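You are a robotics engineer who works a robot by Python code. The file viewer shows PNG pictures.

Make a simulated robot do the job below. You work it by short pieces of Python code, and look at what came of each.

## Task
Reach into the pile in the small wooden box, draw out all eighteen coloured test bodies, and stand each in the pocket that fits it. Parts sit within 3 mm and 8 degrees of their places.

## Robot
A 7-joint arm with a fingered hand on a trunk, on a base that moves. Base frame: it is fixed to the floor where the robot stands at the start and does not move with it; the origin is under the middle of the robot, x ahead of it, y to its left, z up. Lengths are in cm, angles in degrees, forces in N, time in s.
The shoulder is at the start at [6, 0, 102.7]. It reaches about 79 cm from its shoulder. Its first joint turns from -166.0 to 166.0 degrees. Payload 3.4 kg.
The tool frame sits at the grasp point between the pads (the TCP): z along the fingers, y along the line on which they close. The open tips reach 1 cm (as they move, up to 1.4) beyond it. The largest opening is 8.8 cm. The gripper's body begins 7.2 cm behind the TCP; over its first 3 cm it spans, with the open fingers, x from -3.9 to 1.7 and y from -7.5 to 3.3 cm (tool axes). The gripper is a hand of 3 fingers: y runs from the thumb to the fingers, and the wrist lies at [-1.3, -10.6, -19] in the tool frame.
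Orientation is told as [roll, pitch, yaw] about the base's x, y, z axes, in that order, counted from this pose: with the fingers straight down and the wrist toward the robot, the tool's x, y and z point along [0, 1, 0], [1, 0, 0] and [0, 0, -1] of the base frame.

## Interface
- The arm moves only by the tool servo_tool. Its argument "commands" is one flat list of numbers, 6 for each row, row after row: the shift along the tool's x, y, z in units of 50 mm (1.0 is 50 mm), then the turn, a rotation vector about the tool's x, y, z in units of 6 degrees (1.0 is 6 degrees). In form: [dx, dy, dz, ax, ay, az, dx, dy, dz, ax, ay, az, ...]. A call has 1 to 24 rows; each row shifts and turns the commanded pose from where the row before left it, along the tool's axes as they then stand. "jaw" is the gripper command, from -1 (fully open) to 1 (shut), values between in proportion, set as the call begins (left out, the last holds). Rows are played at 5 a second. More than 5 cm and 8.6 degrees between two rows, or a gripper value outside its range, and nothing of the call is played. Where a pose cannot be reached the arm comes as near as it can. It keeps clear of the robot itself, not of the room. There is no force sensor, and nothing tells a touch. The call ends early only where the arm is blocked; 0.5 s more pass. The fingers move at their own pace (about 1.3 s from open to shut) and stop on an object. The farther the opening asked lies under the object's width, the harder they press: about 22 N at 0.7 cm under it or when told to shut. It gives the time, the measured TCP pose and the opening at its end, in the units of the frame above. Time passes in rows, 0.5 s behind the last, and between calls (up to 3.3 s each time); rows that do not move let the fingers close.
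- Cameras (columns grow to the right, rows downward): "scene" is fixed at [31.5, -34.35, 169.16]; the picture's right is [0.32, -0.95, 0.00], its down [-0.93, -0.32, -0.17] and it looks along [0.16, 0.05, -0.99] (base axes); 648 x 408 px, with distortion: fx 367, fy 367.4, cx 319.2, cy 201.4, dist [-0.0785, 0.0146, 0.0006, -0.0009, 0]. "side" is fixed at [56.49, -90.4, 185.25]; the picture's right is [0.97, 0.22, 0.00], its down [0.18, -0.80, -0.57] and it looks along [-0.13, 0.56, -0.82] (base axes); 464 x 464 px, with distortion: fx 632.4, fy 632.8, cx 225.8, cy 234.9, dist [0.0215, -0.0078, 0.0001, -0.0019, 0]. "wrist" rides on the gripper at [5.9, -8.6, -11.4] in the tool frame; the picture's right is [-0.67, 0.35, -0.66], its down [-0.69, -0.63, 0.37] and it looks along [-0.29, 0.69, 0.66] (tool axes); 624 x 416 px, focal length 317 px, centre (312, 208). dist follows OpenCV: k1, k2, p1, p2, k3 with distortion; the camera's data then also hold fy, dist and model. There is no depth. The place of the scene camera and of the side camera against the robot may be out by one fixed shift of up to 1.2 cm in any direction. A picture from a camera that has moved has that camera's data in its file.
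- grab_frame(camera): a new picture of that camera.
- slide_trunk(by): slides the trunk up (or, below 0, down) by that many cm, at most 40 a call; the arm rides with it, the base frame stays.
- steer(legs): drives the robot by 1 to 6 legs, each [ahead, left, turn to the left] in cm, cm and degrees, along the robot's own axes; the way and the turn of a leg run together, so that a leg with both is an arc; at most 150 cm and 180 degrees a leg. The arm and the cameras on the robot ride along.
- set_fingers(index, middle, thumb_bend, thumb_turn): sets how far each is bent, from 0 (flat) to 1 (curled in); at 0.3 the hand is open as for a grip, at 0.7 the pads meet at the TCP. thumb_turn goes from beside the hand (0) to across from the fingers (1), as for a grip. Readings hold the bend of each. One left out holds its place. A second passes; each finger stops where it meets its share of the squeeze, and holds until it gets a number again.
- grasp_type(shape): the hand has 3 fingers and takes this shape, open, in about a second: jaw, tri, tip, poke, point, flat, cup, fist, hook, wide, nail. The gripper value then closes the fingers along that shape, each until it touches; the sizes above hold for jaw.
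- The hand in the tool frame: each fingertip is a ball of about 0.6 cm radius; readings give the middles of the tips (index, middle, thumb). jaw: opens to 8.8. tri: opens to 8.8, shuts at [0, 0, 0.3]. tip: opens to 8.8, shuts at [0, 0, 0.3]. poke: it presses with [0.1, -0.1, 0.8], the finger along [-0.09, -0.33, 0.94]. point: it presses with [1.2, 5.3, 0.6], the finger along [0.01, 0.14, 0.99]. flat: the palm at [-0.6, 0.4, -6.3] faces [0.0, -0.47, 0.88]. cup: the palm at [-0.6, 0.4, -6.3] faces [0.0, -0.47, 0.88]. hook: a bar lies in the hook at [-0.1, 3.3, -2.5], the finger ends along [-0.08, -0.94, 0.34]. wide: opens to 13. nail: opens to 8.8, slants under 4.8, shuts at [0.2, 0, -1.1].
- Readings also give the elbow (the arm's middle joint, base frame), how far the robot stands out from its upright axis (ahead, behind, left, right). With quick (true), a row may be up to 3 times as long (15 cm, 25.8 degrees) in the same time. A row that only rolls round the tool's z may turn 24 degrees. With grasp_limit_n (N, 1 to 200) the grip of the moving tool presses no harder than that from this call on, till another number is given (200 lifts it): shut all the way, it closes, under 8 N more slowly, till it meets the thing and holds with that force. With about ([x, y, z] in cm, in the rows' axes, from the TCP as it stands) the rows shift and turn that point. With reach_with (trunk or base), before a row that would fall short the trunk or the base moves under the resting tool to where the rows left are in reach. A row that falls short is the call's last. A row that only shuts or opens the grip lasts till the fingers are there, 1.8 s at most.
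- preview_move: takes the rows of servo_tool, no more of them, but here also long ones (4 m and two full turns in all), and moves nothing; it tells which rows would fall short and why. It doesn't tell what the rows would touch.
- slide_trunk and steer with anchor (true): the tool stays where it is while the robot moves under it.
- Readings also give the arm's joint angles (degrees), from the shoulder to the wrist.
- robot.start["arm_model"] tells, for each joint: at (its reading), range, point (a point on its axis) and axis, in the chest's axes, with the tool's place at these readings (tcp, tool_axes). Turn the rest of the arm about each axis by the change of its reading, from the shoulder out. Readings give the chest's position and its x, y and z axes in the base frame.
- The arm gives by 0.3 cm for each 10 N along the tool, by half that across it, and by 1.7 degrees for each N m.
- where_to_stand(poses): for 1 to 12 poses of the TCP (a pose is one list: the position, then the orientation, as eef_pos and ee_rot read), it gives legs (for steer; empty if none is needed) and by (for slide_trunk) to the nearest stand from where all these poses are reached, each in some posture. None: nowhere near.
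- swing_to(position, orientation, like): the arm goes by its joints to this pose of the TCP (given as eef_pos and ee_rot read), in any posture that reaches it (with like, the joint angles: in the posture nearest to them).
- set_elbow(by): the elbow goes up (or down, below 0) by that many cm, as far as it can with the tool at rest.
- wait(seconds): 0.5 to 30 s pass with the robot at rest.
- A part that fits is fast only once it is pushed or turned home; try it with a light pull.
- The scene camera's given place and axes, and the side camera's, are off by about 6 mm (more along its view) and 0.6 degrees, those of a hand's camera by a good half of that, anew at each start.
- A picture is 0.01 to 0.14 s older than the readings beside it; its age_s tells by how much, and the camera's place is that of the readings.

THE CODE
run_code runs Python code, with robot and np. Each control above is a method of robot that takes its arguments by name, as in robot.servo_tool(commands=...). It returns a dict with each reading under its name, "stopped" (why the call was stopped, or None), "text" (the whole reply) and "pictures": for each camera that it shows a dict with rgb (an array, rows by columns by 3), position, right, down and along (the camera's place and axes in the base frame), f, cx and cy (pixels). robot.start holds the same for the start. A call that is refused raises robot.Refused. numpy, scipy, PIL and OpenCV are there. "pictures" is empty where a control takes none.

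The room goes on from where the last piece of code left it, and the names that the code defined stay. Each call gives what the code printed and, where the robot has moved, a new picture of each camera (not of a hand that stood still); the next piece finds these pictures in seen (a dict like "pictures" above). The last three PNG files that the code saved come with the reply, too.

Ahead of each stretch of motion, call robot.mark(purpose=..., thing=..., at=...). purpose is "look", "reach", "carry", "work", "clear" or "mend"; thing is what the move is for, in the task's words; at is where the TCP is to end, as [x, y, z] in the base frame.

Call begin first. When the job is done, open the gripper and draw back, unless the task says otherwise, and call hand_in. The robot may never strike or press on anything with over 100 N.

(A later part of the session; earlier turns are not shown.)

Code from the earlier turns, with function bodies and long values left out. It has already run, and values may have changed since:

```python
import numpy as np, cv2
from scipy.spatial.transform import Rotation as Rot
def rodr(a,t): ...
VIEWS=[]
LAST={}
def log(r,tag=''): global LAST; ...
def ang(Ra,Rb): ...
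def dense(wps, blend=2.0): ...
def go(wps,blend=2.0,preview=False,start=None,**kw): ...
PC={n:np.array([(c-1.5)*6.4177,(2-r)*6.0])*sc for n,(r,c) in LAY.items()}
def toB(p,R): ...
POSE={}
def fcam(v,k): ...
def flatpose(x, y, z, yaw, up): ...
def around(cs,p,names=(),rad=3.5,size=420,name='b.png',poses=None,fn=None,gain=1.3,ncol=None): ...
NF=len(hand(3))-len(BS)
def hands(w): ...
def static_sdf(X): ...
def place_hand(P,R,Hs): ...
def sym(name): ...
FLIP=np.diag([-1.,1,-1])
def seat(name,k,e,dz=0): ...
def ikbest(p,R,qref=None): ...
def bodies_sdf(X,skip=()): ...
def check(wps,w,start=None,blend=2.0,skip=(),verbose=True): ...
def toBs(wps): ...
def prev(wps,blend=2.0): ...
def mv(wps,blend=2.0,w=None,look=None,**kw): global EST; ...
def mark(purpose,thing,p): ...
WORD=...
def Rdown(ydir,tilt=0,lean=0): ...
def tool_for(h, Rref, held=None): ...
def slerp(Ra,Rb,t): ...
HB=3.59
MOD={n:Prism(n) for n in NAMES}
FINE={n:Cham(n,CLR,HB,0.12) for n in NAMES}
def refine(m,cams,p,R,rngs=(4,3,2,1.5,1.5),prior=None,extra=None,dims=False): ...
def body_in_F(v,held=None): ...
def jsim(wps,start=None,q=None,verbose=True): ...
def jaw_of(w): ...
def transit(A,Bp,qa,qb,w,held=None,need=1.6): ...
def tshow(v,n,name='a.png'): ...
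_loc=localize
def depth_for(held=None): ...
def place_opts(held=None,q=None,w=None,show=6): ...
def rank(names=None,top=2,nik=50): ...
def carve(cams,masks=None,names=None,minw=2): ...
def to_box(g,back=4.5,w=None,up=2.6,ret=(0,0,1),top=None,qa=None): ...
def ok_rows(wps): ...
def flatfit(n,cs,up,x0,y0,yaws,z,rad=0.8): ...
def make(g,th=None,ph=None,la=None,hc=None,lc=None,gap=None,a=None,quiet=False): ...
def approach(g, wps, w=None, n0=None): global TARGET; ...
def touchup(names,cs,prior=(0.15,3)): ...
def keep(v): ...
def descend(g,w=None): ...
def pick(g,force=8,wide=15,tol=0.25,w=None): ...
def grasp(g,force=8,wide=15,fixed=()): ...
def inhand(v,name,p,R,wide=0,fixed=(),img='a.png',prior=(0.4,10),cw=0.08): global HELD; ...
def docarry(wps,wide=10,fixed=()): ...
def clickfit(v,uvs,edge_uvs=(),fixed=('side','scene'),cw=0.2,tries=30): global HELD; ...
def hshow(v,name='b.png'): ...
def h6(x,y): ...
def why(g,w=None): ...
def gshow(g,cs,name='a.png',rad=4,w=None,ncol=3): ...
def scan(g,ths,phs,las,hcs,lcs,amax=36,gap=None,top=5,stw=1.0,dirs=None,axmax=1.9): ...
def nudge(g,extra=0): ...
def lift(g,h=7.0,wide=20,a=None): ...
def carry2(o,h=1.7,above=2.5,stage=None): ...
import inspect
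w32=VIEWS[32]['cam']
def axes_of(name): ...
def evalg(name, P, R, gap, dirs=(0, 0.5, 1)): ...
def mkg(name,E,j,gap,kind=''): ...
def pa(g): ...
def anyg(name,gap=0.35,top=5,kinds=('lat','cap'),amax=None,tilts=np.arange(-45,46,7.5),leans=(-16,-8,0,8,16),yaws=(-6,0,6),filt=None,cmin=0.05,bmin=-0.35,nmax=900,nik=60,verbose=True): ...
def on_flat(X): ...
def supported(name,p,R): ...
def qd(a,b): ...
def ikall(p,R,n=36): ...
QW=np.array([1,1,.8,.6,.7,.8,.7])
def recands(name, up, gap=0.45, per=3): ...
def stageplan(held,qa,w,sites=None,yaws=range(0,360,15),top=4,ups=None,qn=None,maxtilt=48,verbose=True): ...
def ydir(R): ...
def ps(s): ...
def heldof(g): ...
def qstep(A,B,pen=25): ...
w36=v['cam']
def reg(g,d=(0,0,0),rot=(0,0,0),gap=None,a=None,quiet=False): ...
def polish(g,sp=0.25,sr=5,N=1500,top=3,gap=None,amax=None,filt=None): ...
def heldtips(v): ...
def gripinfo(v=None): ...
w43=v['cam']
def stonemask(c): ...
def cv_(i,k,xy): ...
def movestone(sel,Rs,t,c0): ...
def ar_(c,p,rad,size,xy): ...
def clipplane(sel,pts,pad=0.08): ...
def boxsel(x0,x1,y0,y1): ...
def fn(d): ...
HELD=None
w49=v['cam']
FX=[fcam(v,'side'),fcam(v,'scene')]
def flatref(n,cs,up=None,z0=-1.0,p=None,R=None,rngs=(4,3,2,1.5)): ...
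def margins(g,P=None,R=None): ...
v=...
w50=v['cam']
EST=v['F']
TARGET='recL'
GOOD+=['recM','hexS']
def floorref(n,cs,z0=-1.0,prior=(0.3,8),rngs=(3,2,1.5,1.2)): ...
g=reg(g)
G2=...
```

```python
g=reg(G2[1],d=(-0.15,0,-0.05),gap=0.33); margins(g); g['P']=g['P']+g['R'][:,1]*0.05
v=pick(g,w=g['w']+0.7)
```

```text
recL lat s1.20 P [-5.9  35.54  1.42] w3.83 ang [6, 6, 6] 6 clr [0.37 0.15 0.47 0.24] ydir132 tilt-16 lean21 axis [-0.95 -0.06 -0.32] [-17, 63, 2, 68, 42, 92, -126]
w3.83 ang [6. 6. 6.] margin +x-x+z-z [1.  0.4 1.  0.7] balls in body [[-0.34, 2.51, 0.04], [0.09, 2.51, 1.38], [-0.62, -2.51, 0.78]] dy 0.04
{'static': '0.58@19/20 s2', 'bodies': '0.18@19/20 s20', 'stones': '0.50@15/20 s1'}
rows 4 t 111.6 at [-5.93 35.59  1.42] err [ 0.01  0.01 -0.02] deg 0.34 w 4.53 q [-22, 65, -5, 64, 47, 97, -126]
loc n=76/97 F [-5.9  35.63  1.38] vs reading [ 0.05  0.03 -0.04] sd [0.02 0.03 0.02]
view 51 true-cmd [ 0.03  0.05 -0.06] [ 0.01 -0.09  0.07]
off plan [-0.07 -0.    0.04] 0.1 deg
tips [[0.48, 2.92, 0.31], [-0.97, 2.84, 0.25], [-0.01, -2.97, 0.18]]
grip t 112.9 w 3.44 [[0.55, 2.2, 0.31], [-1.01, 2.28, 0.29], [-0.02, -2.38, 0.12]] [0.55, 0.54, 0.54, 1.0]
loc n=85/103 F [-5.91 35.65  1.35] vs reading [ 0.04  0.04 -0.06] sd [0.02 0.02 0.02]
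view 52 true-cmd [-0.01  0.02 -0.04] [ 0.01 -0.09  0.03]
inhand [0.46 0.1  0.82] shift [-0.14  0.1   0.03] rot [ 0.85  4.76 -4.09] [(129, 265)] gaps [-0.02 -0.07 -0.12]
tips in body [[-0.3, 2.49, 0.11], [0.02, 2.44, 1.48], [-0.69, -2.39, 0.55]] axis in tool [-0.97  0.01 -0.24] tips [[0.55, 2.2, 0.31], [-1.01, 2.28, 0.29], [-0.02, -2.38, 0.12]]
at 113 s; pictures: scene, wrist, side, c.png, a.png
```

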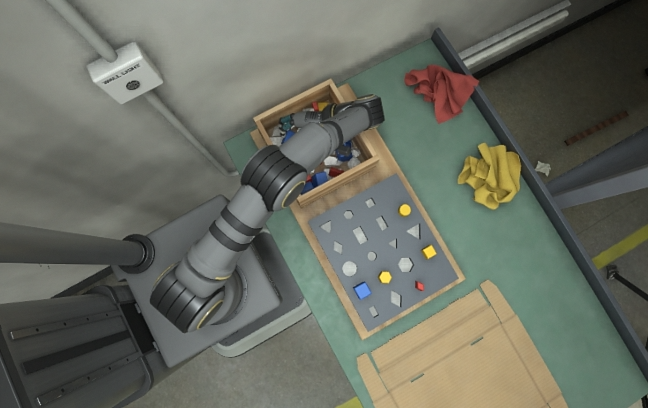

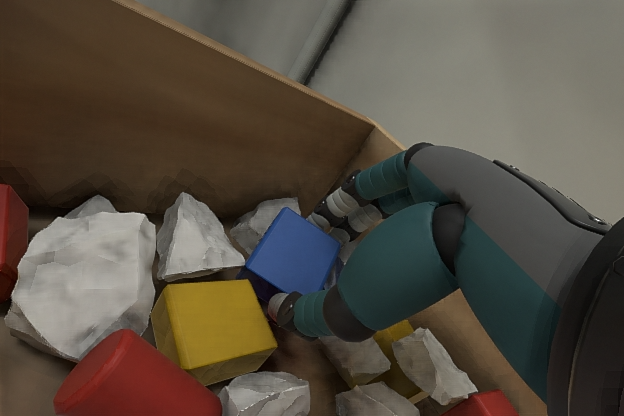

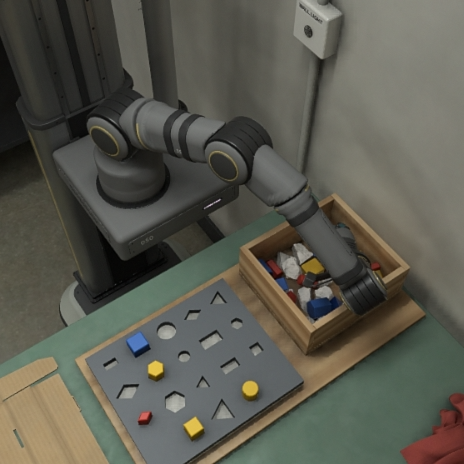

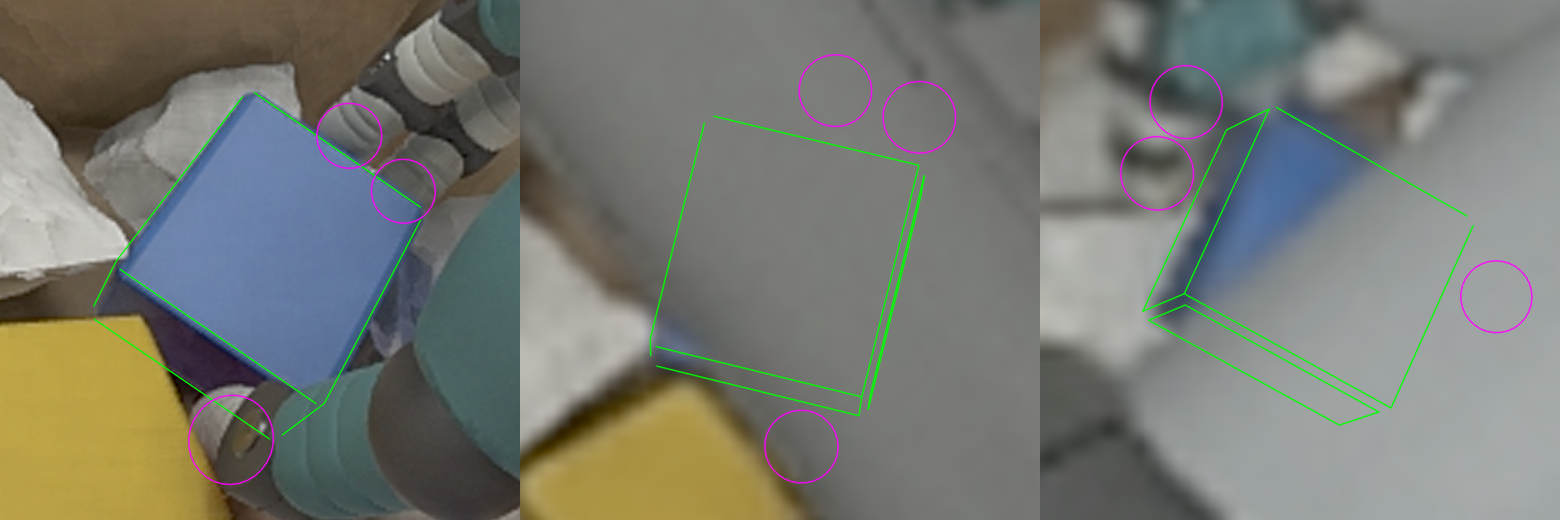

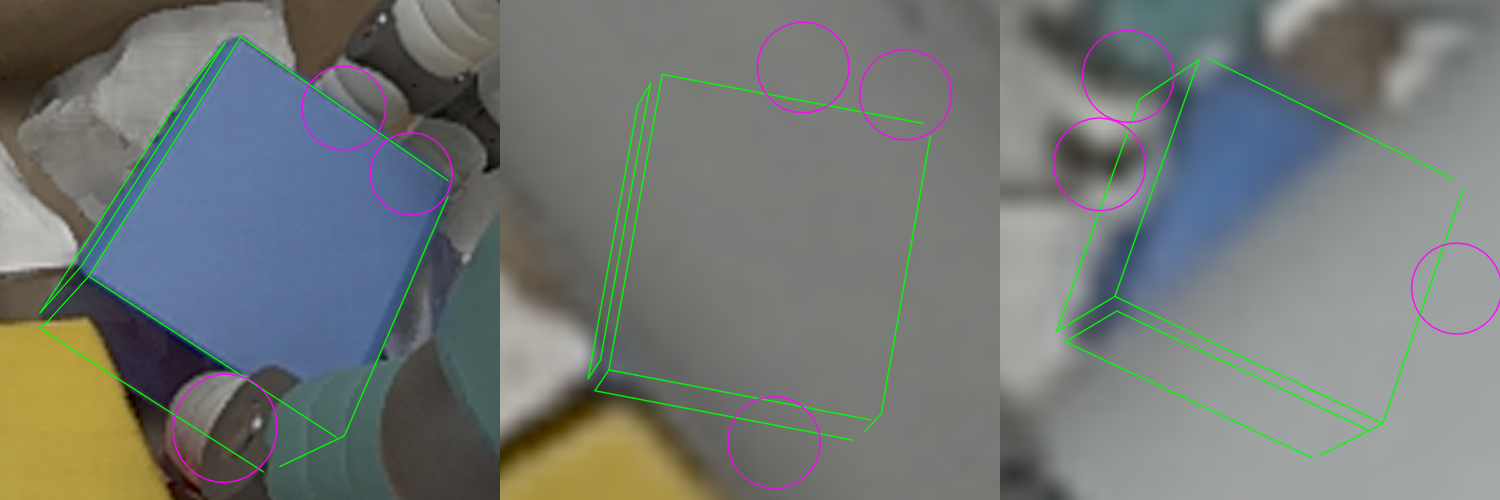

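```python
qn=np.array([-20,40,0,100,50,50,-110.])
S=stageplan(HELD,np.array(LAST['joint angles']),LAST['width'],top=8,qn=qn); print()
for s in [s for s in S if s['re']['G'][2]>0][:4]: ps(s)
```

```text
494 (9.6, 11.6) yaw 270 up 180 c1.5 tip0.30 ydir -1>-0>-90 G [90.0, -40.0, 0.0, 0.7, 0.45] ang [0, 2] tip0.32 c1.0 pc0.6 [-3, 35, -14, 108, 76, 22, -68] [17, 49, -7, 101, 95, 57, -81] [-8, 53, -3, 81, 149, -88, -84]
494 (0.0, 9.0) yaw 300 up 180 c1.5 tip0.30 ydir 29>30>-90 G [90.0, -40.0, 0.0, 0.7, 0.45] ang [0, 2] tip0.32 c1.0 pc0.6 [8, 29, -13, 118, 68, 41, -98] [28, 52, -3, 94, 63, 74, -83] [-8, 53, -3, 81, -31, 88, 96]
499 (-6.2, 8.8) yaw 330 up 180 c1.5 tip0.30 ydir 59>60>90 G [90.0, -40.0, 0.0, 0.7, 0.45] ang [0, 2] tip0.32 c1.0 pc0.6 [11, 29, -13, 118, 52, 54, -114] [24, 55, -3, 87, 43, 88, -90] [34, 27, 0, 135, -98, -53, -31]
500 (6.0, 9.3) yaw 300 up 180 c1.4 tip0.30 ydir 29>30>-90 G [90.0, -40.0, 0.0, 0.7, 0.45] ang [0, 2] tip0.32 c0.7 pc0.6 [9, 37, -9, 103, 61, 42, -87] [26, 60, -1, 77, 61, 75, -73] [-8, 53, -3, 81, -31, 88, 96]
501 (0.0, 9.0) yaw 270 up 180 c1.5 tip0.30 ydir -1>-0>-90 G [90.0, -40.0, 0.0, 0.7, 0.45] ang [0, 2] tip0.32 c1.0 pc0.6 [20, 21, 4, 131, 92, 17, -97] [36, 40, 2, 120, 88, 56, -94] [-8, 53, -3, 81, 149, -88, -84]
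505 (-6.2, 8.8) yaw 60 up 180 c1.5 tip0.30 ydir 149>150>-90 G [90.0, -50.0, 0.0, 0.7, 0.45] ang [0, 0] tip0.42 c1.1 pc0.6 [3, 40, 1, 97, 5, 77, -148] [-6, 57, -2, 77, -2, 98, -130] [-7, 62, -3, 70, -31, 99, 88]
506 (-6.2, 8.8) yaw 315 up 180 c1.5 tip0.30 ydir 44>45>90 G [90.0, -40.0, 0.0, 0.7, 0.45] ang [0, 2] tip0.32 c1.0 pc0.6 [9, 25, -16, 125, 62, 48, -111] [27, 50, -4, 98, 52, 80, -90] [34, 27, 0, 135, -98, -53, -31]
509 (0.0, 9.0) yaw 330 up 180 c1.5 tip0.30 ydir 59>60>-90 G [90.0, -40.0, 0.0, 0.7, 0.45] ang [0, 2] tip0.32 c1.0 pc0.6 [12, 37, -8, 103, 49, 57, -105] [23, 66, 0, 66, 43, 93, -80] [-8, 53, -3, 81, -31, 88, 96]

530 (9.6, 11.6) yaw 330 up 180 c0.8 tip0.30 ydir 59>60>90 G [90.0, 40.0, 0.0, 0.7, -0.3] ang [0, 3] tip0.30 c0.8 pc0.5 [9, 53, -6, 74, 45, 63, -90] [3, 33, 0, 129, -21, -42, -56] [17, 63, -2, 65, 26, 98, -102]
538 (6.0, 9.3) yaw 315 up 180 c1.5 tip0.30 ydir 44>45>90 G [90.0, 40.0, 0.0, 0.7, -0.3] ang [0, 3] tip0.30 c0.7 pc0.5 [12, 42, -7, 94, 53, 51, -91] [-2, 30, 0, 137, 4, -46, -64] [17, 63, -2, 65, 26, 98, -102]
548 (6.0, 9.3) yaw 330 up 180 c1.5 tip0.30 ydir 59>60>90 G [90.0, 40.0, 0.0, 0.7, -0.3] ang [0, 3] tip0.30 c0.7 pc0.5 [12, 47, -5, 85, 45, 61, -96] [7, 30, -1, 137, -26, -47, -56] [17, 63, -2, 65, 26, 98, -102]
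583 (0.0, 9.0) yaw 0 up 180 c1.5 tip0.30 ydir 89>90>90 G [90.0, 40.0, 0.0, 0.7, -0.3] ang [0, 3] tip0.30 c0.7 pc0.5 [9, 45, -7, 88, 35, 72, -117] [25, 30, -3, 136, -80, -57, -48] [17, 63, -2, 65, 26, 98, -102]
at 113 s; pictures: none, as the robot has not moved
```

```python
def rotpath(A,Bp,up=0.0,n=6):
    # turn about the fingertips
    o0=np.array([-0.1,0,0.29]); Ma,Mb=A[0]+A[1]@o0,Bp[0]+Bp[1]@o0; out=[]
    for s in np.linspace(0,1,n+1)[1:]: R=slerp(A[1],Bp[1],s); out.append((Ma+s*(Mb-Ma)+[0,0,up*np.sin(np.pi*s)]-R@o0,R))
    return out
S=stageplan(HELD,np.array(LAST['joint angles']),LAST['width'],sites=[(9.6,11.6),(6,9.3)],yaws=range(300,361,5),qn=qn,verbose=False)
import itertools
def stage_at(held,site,yw,up,re):
    name,ph,Rh=held; m=MOD[name]; h=-(m.V[:,:2]@[np.cos(np.radians(up)),np.sin(np.radians(up))]).min(); p,Rb=flatpose(*site,h,yw,up); R=Rb@Rh.T
    fix=np.eye(3) if m.kind!='cir' else rodr([0,0,1],np.radians(up)); T=Rb@fix@re['F']; r=dict(re,T=T,P=T@re['Pb']+p,R=T@re['Rb']); s=dict(site=site,yaw=yw,up=up,pose=(p,Rb),P=p-R@ph,R=R,re=r); s['q']=ikbest(s['P'],R)[0]; return s
s0=[s for s in S if s['re']['G'][2]>0][0]
for site in [(9.6,11.6),(6,9.3)]:
  for yw in range(305,356,10):
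    s=stage_at(HELD,site,yw,180,s0['re']); r=s['re']; print(site,yw,end=' '); w_,Q=jsim(rotpath((s['P'],s['R']),(r['P'],r['R'])),(s['P'],s['R']),s['q'])
    print('      then',end=' '); jsim([(r['Pp']+[0,0,3],r['Rp'])],(r['P']+[0,0,3],r['R']),Q[-1])
print(go(toBs([(EST[0]+[0,0,5],EST[1])]),preview=True,start=toB(*EST)))
```

```text
(9.6, 11.6) 305 jsim step 26 travel [38, 21, 52, 34, 49, 97, 40] end [23, 42, 35, 125, 33, -51, -97] margin 22
      then jsim step 16 travel [18, 58, 19, 62, 46, 149, 28] end [30, 61, 20, 67, 11, 98, -91] margin 17
(9.6, 11.6) 315 jsim step 33 travel [85, 61, 80, 44, 112, 70, 100] end [-73, 76, -68, 128, 164, 45, -160] margin 0
      then jsim step 15 travel [66, 35, 36, 64, 106, 69, 44] end [-7, 69, -46, 67, 57, 114, -117] margin 0
(9.6, 11.6) 325 jsim step 45 travel [87, 62, 89, 52, 114, 80, 85] end [-66, 73, -66, 129, 161, 58, -170] margin 0
      then jsim step 13 travel [60, 24, 41, 64, 103, 56, 53] end [-7, 69, -46, 67, 57, 114, -117] margin 1
(9.6, 11.6) 335 jsim step 50 travel [65, 62, 74, 58, 118, 97, 85] end [71, 73, 67, 128, 12, -30, -148] margin 10
      then jsim step 14 travel [52, 69, 69, 63, 38, 130, 50] end [20, 59, 3, 67, 23, 100, -99] margin 15
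(9.6, 11.6) 345 jsim step 33 travel [68, 64, 73, 63, 79, 90, 79] end [76, 77, 68, 125, 21, -17, -167] margin 3
      then jsim step 23 travel [44, 60, 48, 59, 36, 114, 77] end [32, 61, 23, 67, 9, 97, -90] margin 5
(9.6, 11.6) 355 jsim step 60 travel [67, 58, 70, 67, 129, 82, 130] end [75, 70, 64, 121, -35, -1, -112] margin 1
      then jsim step 10 travel [40, 26, 40, 55, 39, 98, 28] end [39, 65, 36, 67, -1, 97, -84] margin 18
(6, 9.3) 305 jsim step 35 travel [96, 69, 85, 34, 105, 56, 109] end [-82, 83, -70, 134, 163, 39, -146] margin 1
      then jsim step 13 travel [75, 35, 45, 71, 106, 76, 29] end [-7, 69, -46, 67, 57, 114, -117] margin 1
(6, 9.3) 315 jsim step 157 travel [152, 85, 145, 43, 266, 163, 193] end [-2, 30, 0, 137, 4, -46, -64] margin 0
      then jsim step 42 travel [35, 55, 38, 72, 154, 113, 142] end [14, 59, -7, 67, -150, -102, 77] margin 9
(6, 9.3) 325 jsim step 39 travel [91, 64, 83, 49, 115, 79, 78] end [-67, 75, -67, 137, 162, 66, -171] margin 0
      then jsim step 14 travel [62, 20, 49, 72, 105, 49, 55] end [-7, 69, -46, 67, 57, 114, -117] margin 1
(6, 9.3) 335 jsim step 55 travel [74, 71, 78, 54, 122, 94, 83] end [84, 80, 69, 136, 16, -30, -162] margin 2
      then jsim step 16 travel [64, 83, 77, 69, 60, 130, 63] end [20, 59, 3, 67, 23, 100, -99] margin 10
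(6, 9.3) 345 jsim step 51 travel [76, 66, 76, 57, 101, 84, 85] end [86, 75, 67, 132, 16, -14, -165] margin 5
      then jsim step 19 travel [68, 74, 76, 66, 51, 115, 76] end [18, 59, 0, 67, 26, 101, -100] margin 6
(6, 9.3) 355 jsim step 42 travel [75, 60, 74, 58, 115, 75, 91] end [85, 71, 65, 127, -12, 1, -141] margin 3
      then jsim step 16 travel [47, 38, 36, 61, 27, 96, 59] end [41, 66, 39, 67, -3, 97, -82] margin 18
every row is in reach
fingertips at the last pose, as now bent (base frame): [[58.9, -15.6, 86.4], [60.3, -15.3, 86.0], [59.4, -20.0, 84.7]]
at 113 s; pictures: scene, wrist, side
```

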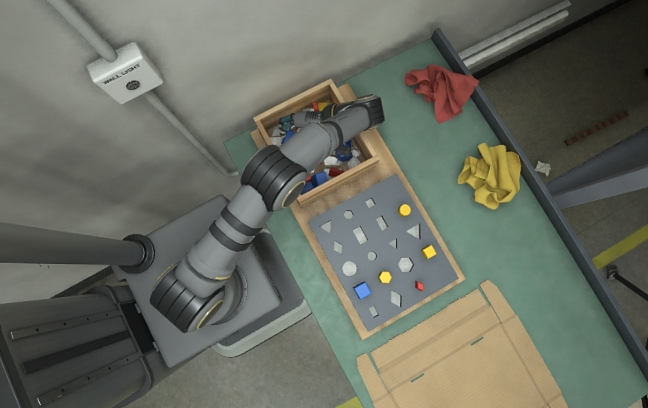

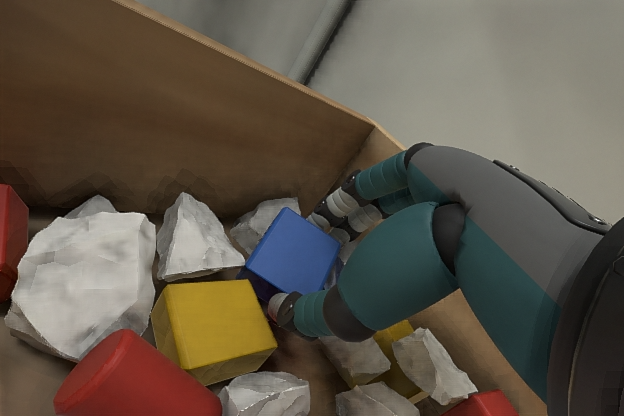

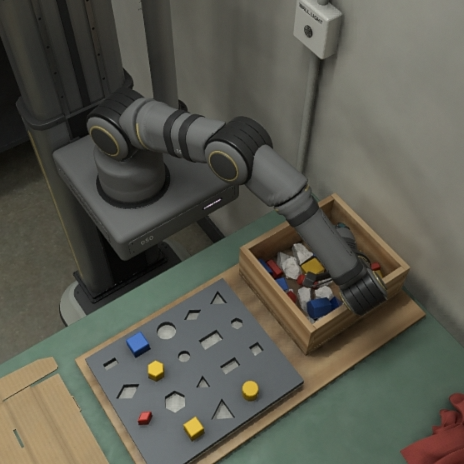

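```python
src=inspect.getsource(stageplan).replace("Bq,ia=qstep(A,Bq)","Bq,ia=qstep(A,Bq,250)").replace("sites or SITES[:4]","sites or SITES")
src=src.replace("+0.6*(ang(R,R2)+ang(R2,Rp))","+0.6*(ang(R,R2)+ang(R2,Rp)+ang(Rp,RN))")
import linecache
def define(src,tag=[0]):
    tag[0]+=1; fn_='<def%d>'%tag[0]; linecache.cache[fn_]=(len(src),None,src.splitlines(True),fn_); exec(compile(src,fn_,'exec'),globals())
RN=Rdown(80); define(src)
S=stageplan(HELD,np.array(LAST['joint angles']),LAST['width'],top=12,qn=qn)
```

```text
524 (-6.2, 8.8) yaw 330 up 180 c1.5 tip0.30 ydir 59>60>90 G [90.0, -40.0, 0.0, 0.7, 0.45] ang [0, 2] tip0.32 c1.0 pc0.6 [11, 29, -13, 118, 52, 54, -114] [24, 55, -3, 87, 43, 88, -90] [34, 27, 0, 135, -98, -53, -31]
530 (-6.2, 8.8) yaw 315 up 180 c1.5 tip0.30 ydir 44>45>90 G [90.0, -40.0, 0.0, 0.7, 0.45] ang [0, 2] tip0.32 c1.0 pc0.6 [9, 25, -16, 125, 62, 48, -111] [27, 50, -4, 98, 52, 80, -90] [34, 27, 0, 135, -98, -53, -31]
534 (0.0, 9.0) yaw 315 up 180 c1.5 tip0.30 ydir 44>45>90 G [90.0, -40.0, 0.0, 0.7, 0.45] ang [0, 2] tip0.32 c1.0 pc0.6 [11, 33, -10, 110, 57, 49, -101] [26, 58, -1, 80, 52, 83, -81] [34, 27, 0, 135, -98, -53, -31]
538 (-6.2, 8.8) yaw 0 up 180 c1.5 tip0.30 ydir 89>90>90 G [90.0, -40.0, 0.0, 0.7, 0.45] ang [0, 2] tip0.32 c1.0 pc0.6 [8, 35, -10, 106, 37, 66, -124] [20, 64, 7, 69, 21, 100, -92] [34, 27, 0, 135, -98, -53, -31]
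542 (-6.0, 2.8) yaw 315 up 180 c1.5 tip0.30 ydir 44>45>90 G [90.0, -40.0, 0.0, 0.7, 0.45] ang [0, 2] tip0.32 c1.0 pc0.6 [25, 29, -8, 118, 52, 52, -110] [38, 55, 1, 87, 43, 85, -87] [34, 27, 0, 135, -98, -53, -31]
546 (0.0, 9.0) yaw 285 up 180 c1.5 tip0.30 ydir 14>15>90 G [90.0, -40.0, 0.0, 0.7, 0.45] ang [0, 2] tip0.32 c1.0 pc0.6 [25, 24, 6, 125, 71, 25, -92] [39, 46, 6, 108, 69, 61, -85] [34, 27, 0, 135, -98, -53, -31]
547 (0.0, 9.0) yaw 330 up 180 c1.5 tip0.30 ydir 59>60>90 G [90.0, -40.0, 0.0, 0.7, 0.45] ang [0, 2] tip0.32 c1.0 pc0.6 [12, 37, -8, 103, 49, 57, -105] [23, 66, 0, 66, 43, 93, -80] [34, 27, 0, 135, -98, -53, -31]
548 (-6.0, 2.8) yaw 330 up 180 c1.5 tip0.30 ydir 59>60>90 G [90.0, -40.0, 0.0, 0.7, 0.45] ang [0, 2] tip0.32 c1.0 pc0.6 [25, 32, -6, 111, 43, 58, -114] [34, 60, 2, 76, 35, 93, -88] [34, 27, 0, 135, -98, -53, -31]
549 (-6.2, 8.8) yaw 60 up 180 c1.5 tip0.30 ydir 149>150>90 G [90.0, -50.0, 0.0, 0.7, 0.45] ang [0, 0] tip0.42 c1.1 pc0.6 [3, 40, 1, 97, 5, 77, -148] [-6, 57, -2, 77, -2, 98, -130] [32, 30, -5, 138, -87, -60, -49]
549 (6.0, 9.3) yaw 300 up 180 c1.4 tip0.30 ydir 29>30>90 G [90.0, -40.0, 0.0, 0.7, 0.45] ang [0, 2] tip0.32 c0.7 pc0.6 [9, 37, -9, 103, 61, 42, -87] [26, 60, -1, 77, 61, 75, -73] [34, 27, 0, 135, -98, -53, -31]
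551 (-6.2, 8.8) yaw 45 up 180 c1.5 tip0.30 ydir 134>135>90 G [90.0, -50.0, 0.0, 0.7, 0.45] ang [0, 0] tip0.42 c1.2 pc0.6 [8, 40, 3, 97, 10, 76, -139] [0, 59, 0, 73, 4, 100, -122] [32, 30, -5, 138, -87, -60, -49]
552 (0, 2.6) yaw 300 up 180 c1.5 tip0.30 ydir 29>30>90 G [90.0, -40.0, 0.0, 0.7, 0.45] ang [0, 2] tip0.32 c1.0 pc0.6 [23, 32, -7, 111, 58, 45, -97] [39, 57, 2, 83, 53, 78, -79] [34, 27, 0, 135, -98, -53, -31]
at 113 s; pictures: none, as the robot has not moved
```

```python
define(inspect.getsource(qstep).replace('pen=25','pen=130'))
S=stageplan(HELD,np.array(LAST['joint angles']),LAST['width'],top=4,qn=np.array([-20,40,0,100,0,60,30.]),sites=[(0,9.0)])
def stage_tool(s,h):
    n,ph,Rh=HELD; p,Rb=s['pose']
    if MOD[n].kind=='cir': R=Rot.align_vectors([Rb[:,2]*np.sign((s['R']@Rh[:,2])@Rb[:,2])],[s['R']@Rh[:,2]])[0].as_matrix()@s['R']
    else: R=min([Rb@F@Sy@Rh.T for F in(np.eye(3),FLIP) for Sy in sym(n) if np.allclose(np.sort(MOD[n].V@(Rb@F@Sy)[2]),np.sort(MOD[n].V@Rb[2]),atol=0.02)],key=lambda A:ang(A,s['R']))
    return p+[0,0,h]-R@ph,R
def plan_stage(g,s,lift=6.5,h=0.6,above=2.5,a=None):
    P,R=EST; Ph,Rh=stage_tool(s,h); pre=[]
    if lift: a=g['a'] if a is None else np.array(a)/np.linalg.norm(a); p2=P+a*3.5; pre=[(P+a*1.2,R,1.5),(p2,R,3.0),(p2+[0,0,lift-3.5],R)]; P=pre[-1][0]
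    wps=pre+transit((P,R),(Ph+[0,0,above],Rh),np.array(LAST['joint angles']),s['q'],LAST['width'],HELD)+[(Ph,Rh,2.0)]
    check(wps,LAST['width']); jsim(wps); prev(wps); return wps
def lowest(v):
    p,R=body_in_F(v); z=FINE[HELD[0]].V@R[2]+p[2]; print('body at',p,'lowest %.2f'%z.min(),'up',R[2])
def go_stage(s,wps,wide=8,fixed=()):
    n=HELD[0]; mark('carry',WORD[n],s['P']); v=mv(wps,look='over spot '+n); inhand(v,*HELD,wide=wide,cw=0.2,fixed=fixed); gripinfo(); lowest(v); return v
s=[x for x in S if x['yaw'] in(300,315) and x['re']['qb'][5]>0][0]; ps(s)
wps=plan_stage(g,s)
```

```text
492 (0, 9.0) yaw 315 up 180 c1.5 tip0.30 ydir 44>45>90 G [90.0, -40.0, 0.0, 0.7, 0.45] ang [0, 2] tip0.32 c1.0 pc0.6 [11, 33, -10, 110, 57, 49, -101] [26, 58, -1, 80, 52, 83, -81] [34, 27, 0, 135, 82, 53, 149]
505 (0, 9.0) yaw 330 up 180 c1.5 tip0.30 ydir 59>60>90 G [90.0, -40.0, 0.0, 0.7, 0.45] ang [0, 2] tip0.32 c1.0 pc0.6 [12, 37, -8, 103, 49, 57, -105] [23, 66, 0, 66, 43, 93, -80] [34, 27, 0, 135, 82, 53, 149]
507 (0, 9.0) yaw 285 up 180 c1.5 tip0.30 ydir 14>15>90 G [90.0, -40.0, 0.0, 0.7, 0.45] ang [0, 2] tip0.32 c1.0 pc0.6 [25, 24, 6, 125, 71, 25, -92] [39, 46, 6, 108, 69, 61, -85] [34, 27, 0, 135, 82, 53, 149]
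550 (0, 9.0) yaw 0 up 180 c1.5 tip0.30 ydir 89>90>90 G [90.0, -50.0, 0.0, 0.7, 0.45] ang [0, 0] tip0.42 c1.2 pc0.6 [9, 45, -7, 88, 35, 72, -117] [18, 70, 8, 53, 22, 101, -92] [32, 30, -5, 138, 93, 60, 131]
492 (0, 9.0) yaw 315 up 180 c1.5 tip0.30 ydir 44>45>90 G [90.0, -40.0, 0.0, 0.7, 0.45] ang [0, 2] tip0.32 c1.0 pc0.6 [11, 33, -10, 110, 57, 49, -101] [26, 58, -1, 80, 52, 83, -81] [34, 27, 0, 135, 82, 53, 149]
transit up,d4,pw (16, 10, 1.4) clear 1.8 len 31 zmax 13.3
{'static': '0.68@0/85 s58', 'bodies': '0.58@0/85 s20', 'stones': '0.09@3/85 s1', 'held': [0.6, 1.3, 3.4, 4.8, 6.4, 7.2, 6.5, 5.2, 4.3, 3.7, 3.3, 2.8, 1.8, 4.0, 3.8, 1.6, 0.6]}
jsim step 6 travel [42, 52, 22, 53, 13, 61, 34] end [18, 32, -3, 110, 52, 47, -98] margin 12
every row is in reach
at 113 s; pictures: scene, wrist, side
```

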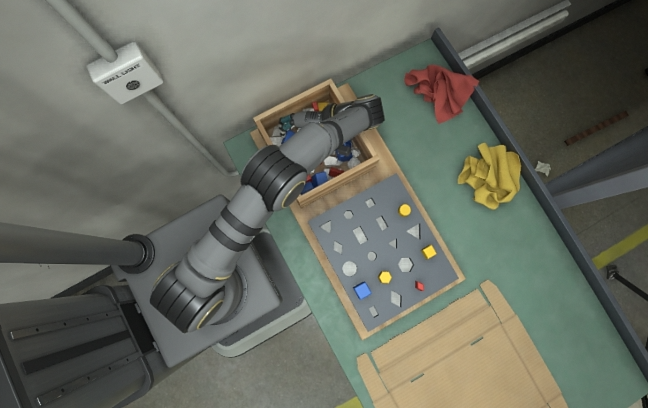

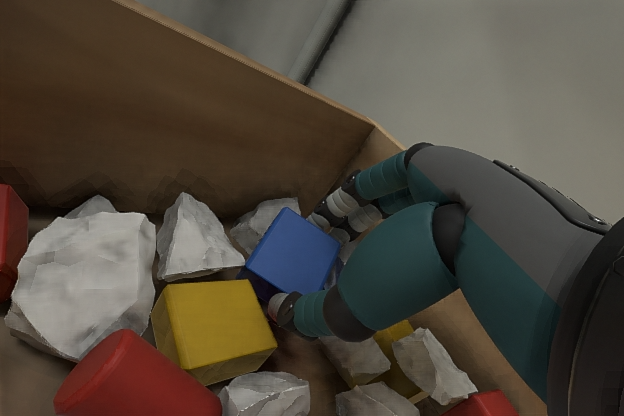

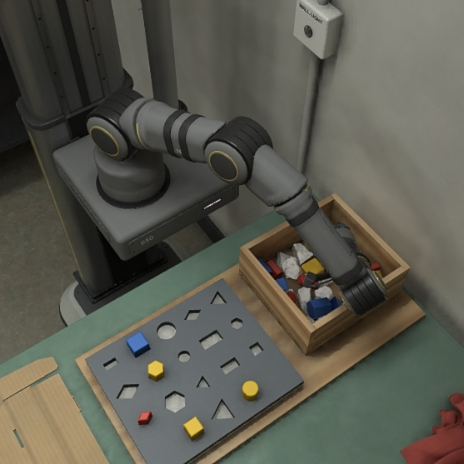

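```python
v=go_stage(s,wps)
```

```text
rows 17 t 117.1 at [-0.12  8.51  2.5 ] err [-0.54 -0.01  0.15] deg 0.45 w 3.32 q [-4, 35, -27, 110, 65, 56, -105]
loc n=192/212 F [-0.04  8.4   2.47] vs reading [ 0.11 -0.08 -0.04] sd [0.01 0.01 0.01]
view 53 true-cmd [ 0.08 -0.1  -0.03] [ 0.01  0.07 -0.17]
inhand [0.39 0.04 0.83] shift [-0.06 -0.05  0.01] rot [ 0.67 -2.86  0.57] [(161, 265)] gaps [ 0.02 -0.02 -0.04]
tips in body [[-0.35, 2.52, 0.07], [0.03, 2.49, 1.41], [-0.67, -2.46, 0.54]] axis in tool [-0.96  0.01 -0.29] tips [[0.55, 2.2, 0.31], [-1.01, 2.25, 0.39], [0.06, -2.5, 0.21]]
body at [-0.46  8.8   1.75] lowest 0.60 up [-1.   -0.02  0.04]
at 117 s; pictures: scene, wrist, side, a.png
```

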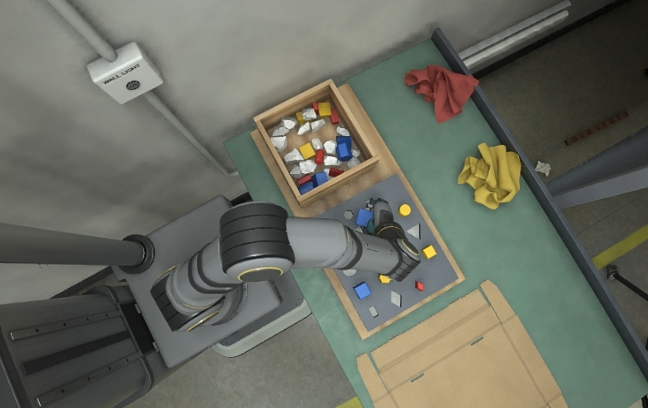

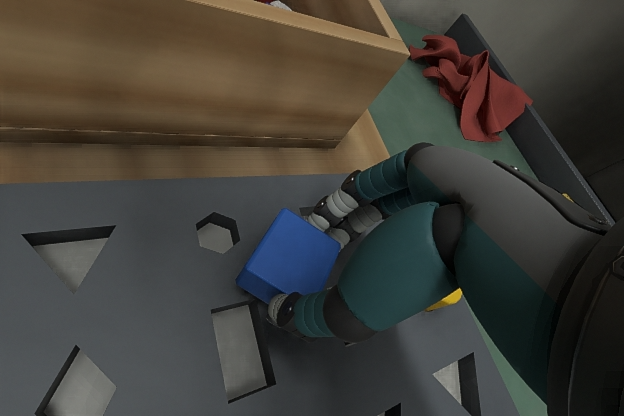

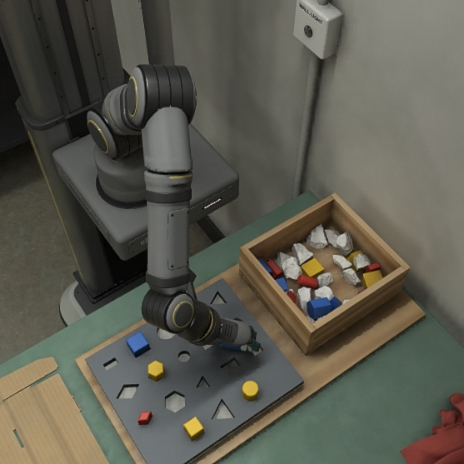

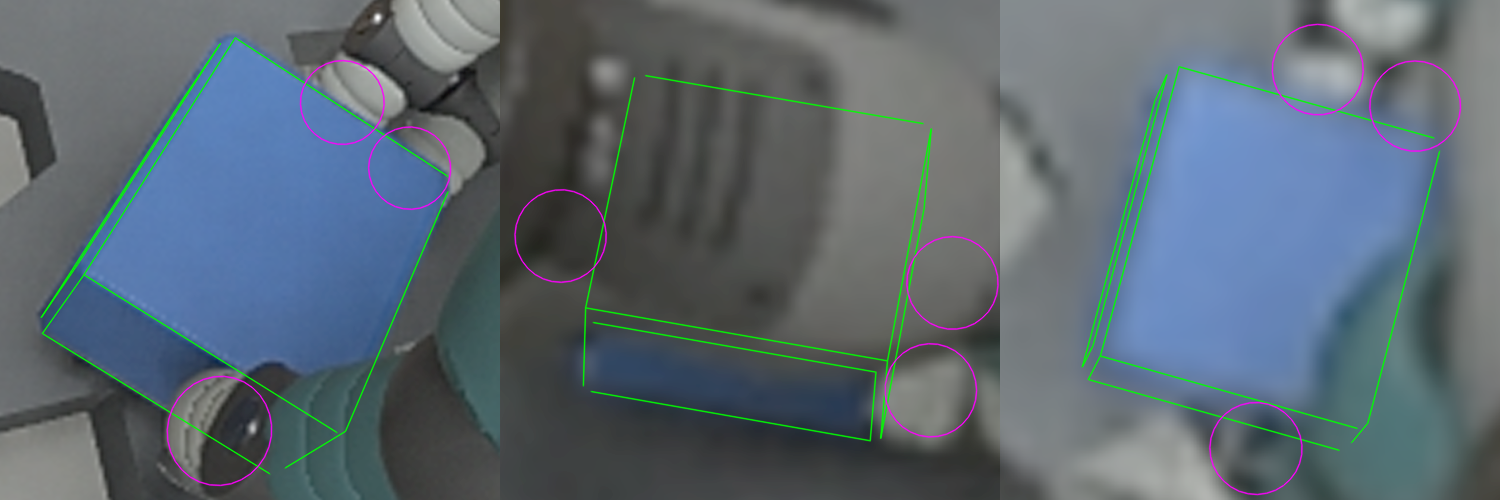

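```python
FIX=[fcam(v,'side'),fcam(v,'scene')]
def setdown(s,dz=0.02):
    global HELD
    n=HELD[0]; P,R=stage_tool(s,dz); check([(P,R,0.5)],LAST['width']); mv([(P,R,0.4)],blend=0.1); p,Rb=P+R@HELD[1],R@HELD[2]
    POSE[n]=(s['pose'][0].copy(),min([s['pose'][1]@F@Sy for F in(np.eye(3),FLIP) for Sy in sym(n)],key=lambda A:ang(A,Rb))); HELD=None
def regrip_path(s,w,up=0.0,pre=None):
    r=s['re']; keep_=POSE[r['name']]; POSE[r['name']]=s['pose']; global HELD; kh=HELD; HELD=None
    A=(s['P'],s['R']) if kh is None else stage_tool_(s,kh)
    wps=pre(A) if pre else rotpath(A,(r['P'],r['R']),up); c=check(wps,w,start=A,blend=0.5); jsim(wps,A); POSE[r['name']]=keep_; HELD=kh; return wps,c
def stage_tool_(s,h):
    global HELD
    k=HELD; HELD=h; o=stage_tool(s,0.02); HELD=k; return o
def regrip(s,wps,w):
    global TARGET
    r=s['re']; TARGET=r['name']; mark('reach',WORD[r['name']],r['P']); log(robot.servo_tool(commands=[0.]*6,jaw=jaw_of(w)))
    v=mv(wps,blend=0.5,look='regrip '+r['name']); flatref(r['name'],[v['cam'],fcam(v,'side'),fcam(v,'scene')],z0=0.0); g=make(r); print('off plan',g['R'].T@(EST[0]-g['P']),'%.1f deg'%ang(EST[1],g['R'])); tshow(v,r['name']); return v,g
w_=s['re']['w']+1.0; wps,c=regrip_path(s,w_)
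if c>0.1: setdown(s); v,g=regrip(s,wps,w_)
```

```text
{'static': '0.32@24/25 s1', 'bodies': '0.38@23/25 s20', 'stones': '8.76@0/25 s6'}
jsim step 6 travel [21, 25, 14, 30, 5, 32, 20] end [17, 59, -14, 80, 61, 88, -84] margin 27
{'static': '0.49@14/15 s1', 'bodies': '3.80@0/15 s68', 'stones': '8.82@14/15 s4', 'held': [0.5, 0.2, 0.0]}
rows 3 t 118.3 at [0.73 8.66 1.83] err [0.29 0.09 0.07] deg 0.49 w 3.32 q [-2, 38, -26, 108, 67, 58, -104]
rows 5 t 121.1 at [1.05 8.34 1.65] err [ 0.43 -0.07 -0.11] deg 0.47 w 4.77 q [12, 61, -21, 79, 67, 92, -85]
loc n=325/368 F [0.93 8.26 1.65] vs reading [-0.08 -0.08 -0.05] sd [0.01 0.01 0.01]
view 54 true-cmd [-0.12 -0.08 -0.  ] [-0.1  -0.08  0.01]
recL [0.08 8.96 1.05] moved [ 0.08 -0.04 -0.  ] axis [ 0.7  -0.72  0.  ] [(159, 267), (161, 269), (122, 265)]
G [ 90.   -40.     0.     0.7    0.45] w3.81 ang [0. 0. 0.] axial [0.31 1.23 0.62] margin +x-x+z-z [0.5 0.8 0.8 0.6] clr [0.32 3.8  9.34] dz0.00 tips z [1.97 0.9  1.6 ]
off plan [-0.24  0.1  -0.11] 0.5 deg
tips [[0.48, 2.98, 0.22], [-0.83, 3.03, 0.39], [0.02, -3.1, 0.25]]
at 121 s; pictures: scene, wrist, side, a.png
```

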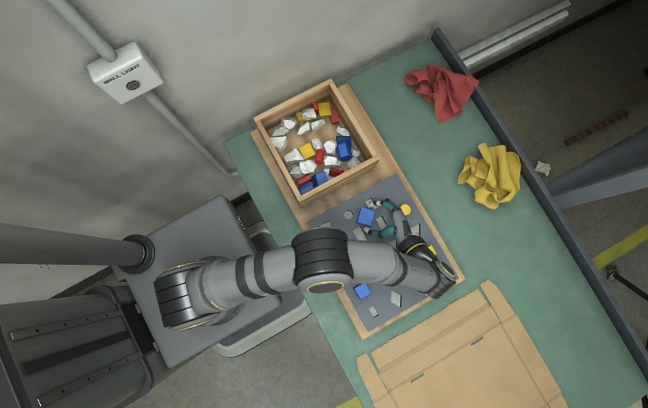

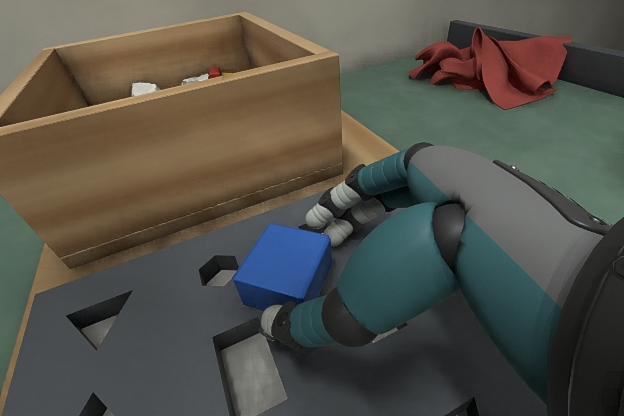

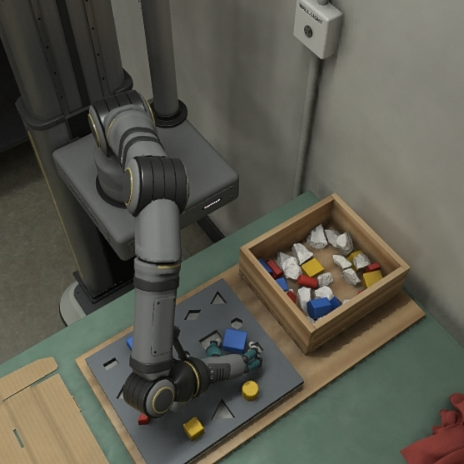

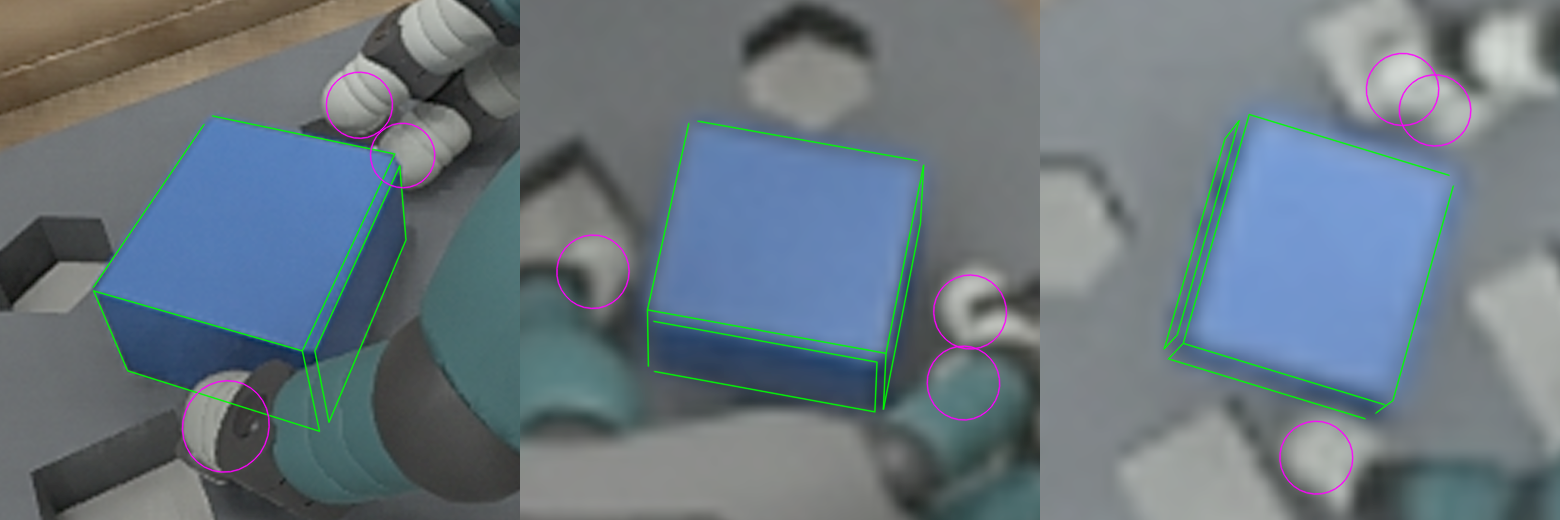

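```python
v=grasp(g,wide=6,fixed=['side','scene']); O=place_opts()
def place_opts2(show=6,qn=None,pen=130,w=None):
    n,ph,Rh=HELD; q=np.array(LAST['joint angles']); e=-np.sign(Rh[2,2]); out=[]; dp=depth_for(); w=w or LAST['width']+1.3
    for k in range(len(sym(n))):
        Rb=seat(n,k,e)[1]; R=Rb@Rh.T; P=np.r_[PC[n],dp+HB/2]-R@ph; Hs=hands([w]); X=place_hand(P[None],R[None],Hs)[0]; r=Hs[0,:,3]
        st=static_sdf(X)-r; bd=bodies_sdf(X[None],(n,))[0]-r; c=min(st[NF:].min()-0.6,st[3:NF].min()+0.3,bd[:NF].min(),bd[NF:].min()-0.5)
        qs,cq=ikall(P,R,72)
        if not len(qs) or c<-0.3: continue
        if qn is not None: cq=cq+0.7*np.linalg.norm((qs-qn)*QW,axis=1)
        (qs,cq),_=qstep((q[None],np.zeros(1)),(qs,cq),pen); i=cq.argmin()
        out.append(dict(cost=cq[i]+300*np.clip(0.7-c,0,9)+0.6*ang(R,EST[1]),k=k,P=P,R=R,q=qs[i],c=c,far=st[NF:].min(),bd=bd.min()))
    out.sort(key=lambda o:o['cost'])
    for o in out[:show]: print('k',o['k'],'cost %.0f clr %.2f (far %.1f bodies %.1f)'%(o['cost'],o['c'],o['far'],o['bd']),'ydir %.0f tilt %.0f turn %.0f'%(ydir(o['R']),np.degrees(np.arccos(-o['R'][2,2])),ang(o['R'],EST[1])),o['q'].round().astype(int).tolist())
    print('depth %.2f'%dp); return out
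def carry3(o,h=1.5,lift=2.5,above=1.5):
    P,R=EST; Ph,Rh=tool_for(h,o['R']); p1=P+[0,0,lift]; wps=[(p1,R,2.0)]+transit((p1,R),(Ph+[0,0,above],Rh),np.array(LAST['joint angles']),o['q'],LAST['width'],HELD,need=1.3)+[(Ph,Rh,2.0)]
    check(wps,LAST['width']); jsim(wps); prev(wps); print('rows',len(dense([EST]+wps)[0])-1); return wps
O=place_opts2(); W_=[carry3(o) for o in O[:2]]
```

```text
grip t 122.4 w 3.35 [[0.5, 2.2, 0.37], [-0.88, 2.28, 0.31], [-0.03, -2.4, 0.28]] [0.55, 0.55, 0.54, 1.0]
loc n=331/369 F [0.9  8.34 1.62] vs reading [ 0.07  0.01 -0.01] sd [0.01 0.01 0.01]
view 55 true-cmd [-0.04  0.08 -0.03] [ 0.09  0.09 -0.07]
inhand [0.23 0.   1.2 ] shift [0.01 0.14 0.05] rot [ 0.28 -0.55 -0.16] [(193, 267), (157, 269), (121, 265)] gaps [ 0.04  0.04 -0.15]
tips in body [[-0.78, 2.55, 0.52], [0.29, 2.55, 1.42], [-0.45, -2.36, 0.9]] axis in tool [-0.64 -0.   -0.77] tips [[0.5, 2.2, 0.37], [-0.88, 2.28, 0.31], [-0.03, -2.4, 0.28]]
k 1 cost 2.02 clr 1.30 (far 2.0 bodies 3.8) ydir -90 tilt 40 [-8, 53, -3, 82, -31, 88, 96]
k 0 cost 2.32 clr 1.30 (far 3.8 bodies 3.8) ydir 90 tilt 40 [13, 28, -21, 135, 87, 60, 150]
depth -1.22
k 0 cost 237 clr 1.30 (far 3.8 bodies 3.8) ydir 90 tilt 40 turn 98 [35, 26, 1, 135, 82, 52, 151]
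k 1 cost 237 clr 1.30 (far 2.0 bodies 3.8) ydir -90 tilt 40 turn 148 [-8, 53, -3, 82, -31, 88, 96]
depth -1.22
transit up,d4,pw (0, 10, 1) clear 1.9 len 10 zmax 7.3
{'static': '0.38@0/190 s1', 'bodies': '1.95@0/190 s17', 'stones': '9.37@104/190 s1', 'held': [1.0, 2.4, 2.6, 2.8, 2.9, 3.1, 3.3, 3.5, 3.7, 3.9, 4.1, 4.3, 4.5, 4.7, 4.7, 4.8, 4.8, 5.0, 5.2, 5.2, 4.9, 4.5, 4.2, 3.9, 3.6, 3.3, 3.0, 2.8, 2.7, 2.5, 2.5, 2.5, 2.5, 2.6, 2.7, 2.9, 2.5, 1.5]}
jsim step 8 travel [35, 33, 39, 57, 28, 18, 243] end [-18, 32, -53, 136, 92, 75, 155] margin 11
every row is in reach
rows 38
transit up,d4,pw (0, -10, 1) clear 2.3 len 9 zmax 6.9
{'static': '0.38@0/130 s1', 'bodies': '1.95@0/130 s17', 'stones': '8.38@34/130 s5', 'held': [1.0, 2.5, 2.7, 2.9, 3.1, 3.3, 3.6, 3.8, 4.0, 4.2, 4.3, 4.2, 4.1, 3.9, 3.7, 3.5, 3.1, 2.8, 2.6, 2.4, 2.3, 2.4, 2.5, 2.8, 2.5, 1.5]}
jsim step 8 travel [45, 10, 18, 22, 75, 14, 164] end [-31, 55, -36, 83, -8, 85, 79] margin 20
every row is in reach
rows 26
at 122 s; pictures: scene, wrist, side, a.png
```

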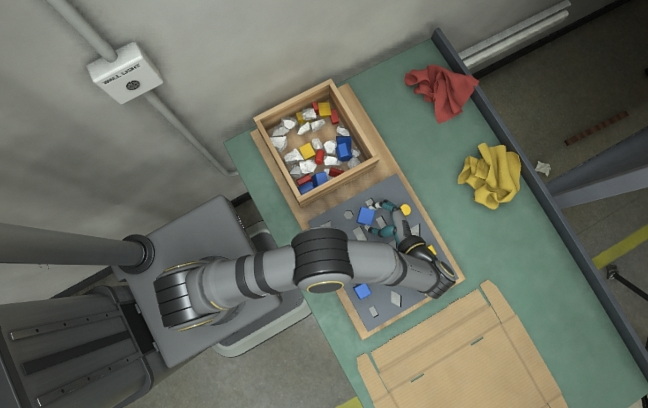

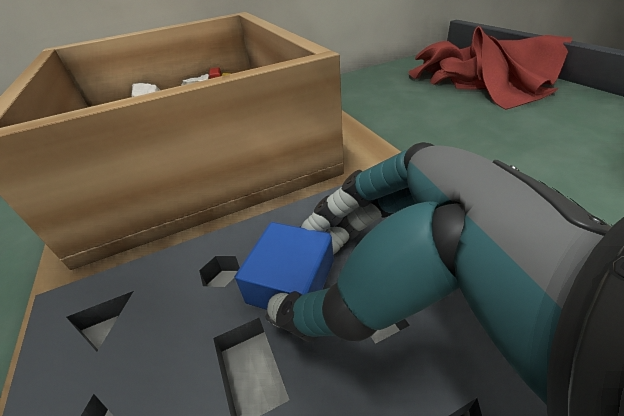

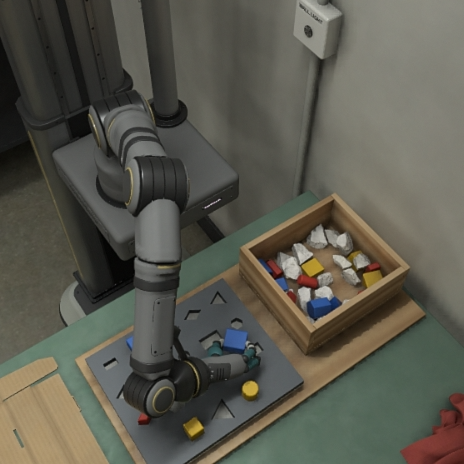

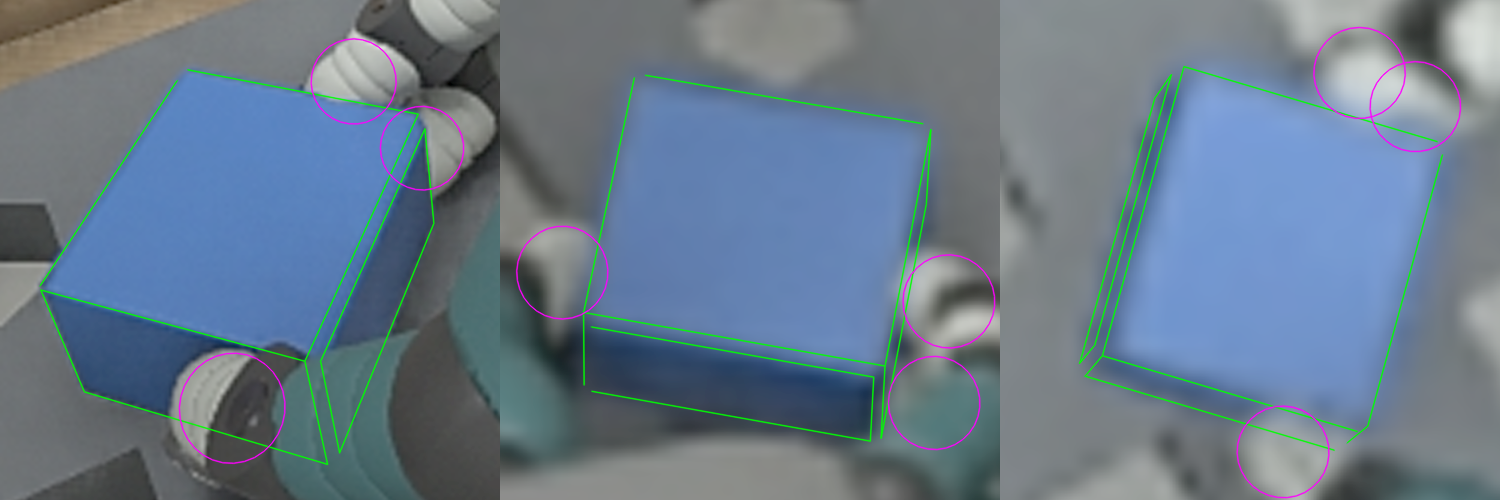

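```python
o=[x for x in O if x['k']==1][0]; wps=W_[[x['k'] for x in O].index(1)]
print(check(wps[1:],LAST['width'],start=wps[0][:2])); v=docarry(wps,5,fixed=['side','scene'])
```

```text
{'static': '2.69@0/125 s1', 'bodies': '3.80@0/125 s68', 'stones': '8.39@28/125 s5', 'held': [2.6, 2.7, 2.9, 3.2, 3.4, 3.6, 3.8, 4.0, 4.3, 4.2, 4.1, 4.0, 3.9, 3.7, 3.4, 3.1, 2.8, 2.6, 2.4, 2.3, 2.4, 2.5, 2.8, 2.4, 1.5]}
2.6852797012522807
rows 26 t 128.9 at [-2.6   5.88  4.38] err [-0.08  0.06  0.02] deg 0.27 w 3.44 q [-48, 76, -70, 83, 22, 88, 57]
loc n=307/313 F [-2.46  5.97  4.39] vs reading [0.12 0.11 0.03] sd [0.01 0.01 0.01]
view 56 true-cmd [0.06 0.15 0.03] [0.11 0.07 0.23]
inhand [ 0.32 -0.07  1.09] shift [ 0.09 -0.07 -0.11] rot [1.76 2.65 0.8 ] [(189, 265), (63, 273), (108, 214)] gaps [ 0.05  0.07 -0.05]
tips in body [[-0.74, 2.56, 0.5], [0.28, 2.58, 1.45], [-0.28, -2.46, 0.82]] axis in tool [-0.67  0.01 -0.74] tips [[0.51, 2.18, 0.35], [-0.93, 2.23, 0.43], [-0.04, -2.55, 0.24]]
recL foot off [0.28 0.25] foot z 1.56 tilt 2.7 yaw 1.5
at 129 s; pictures: scene, wrist, side, a.png
```

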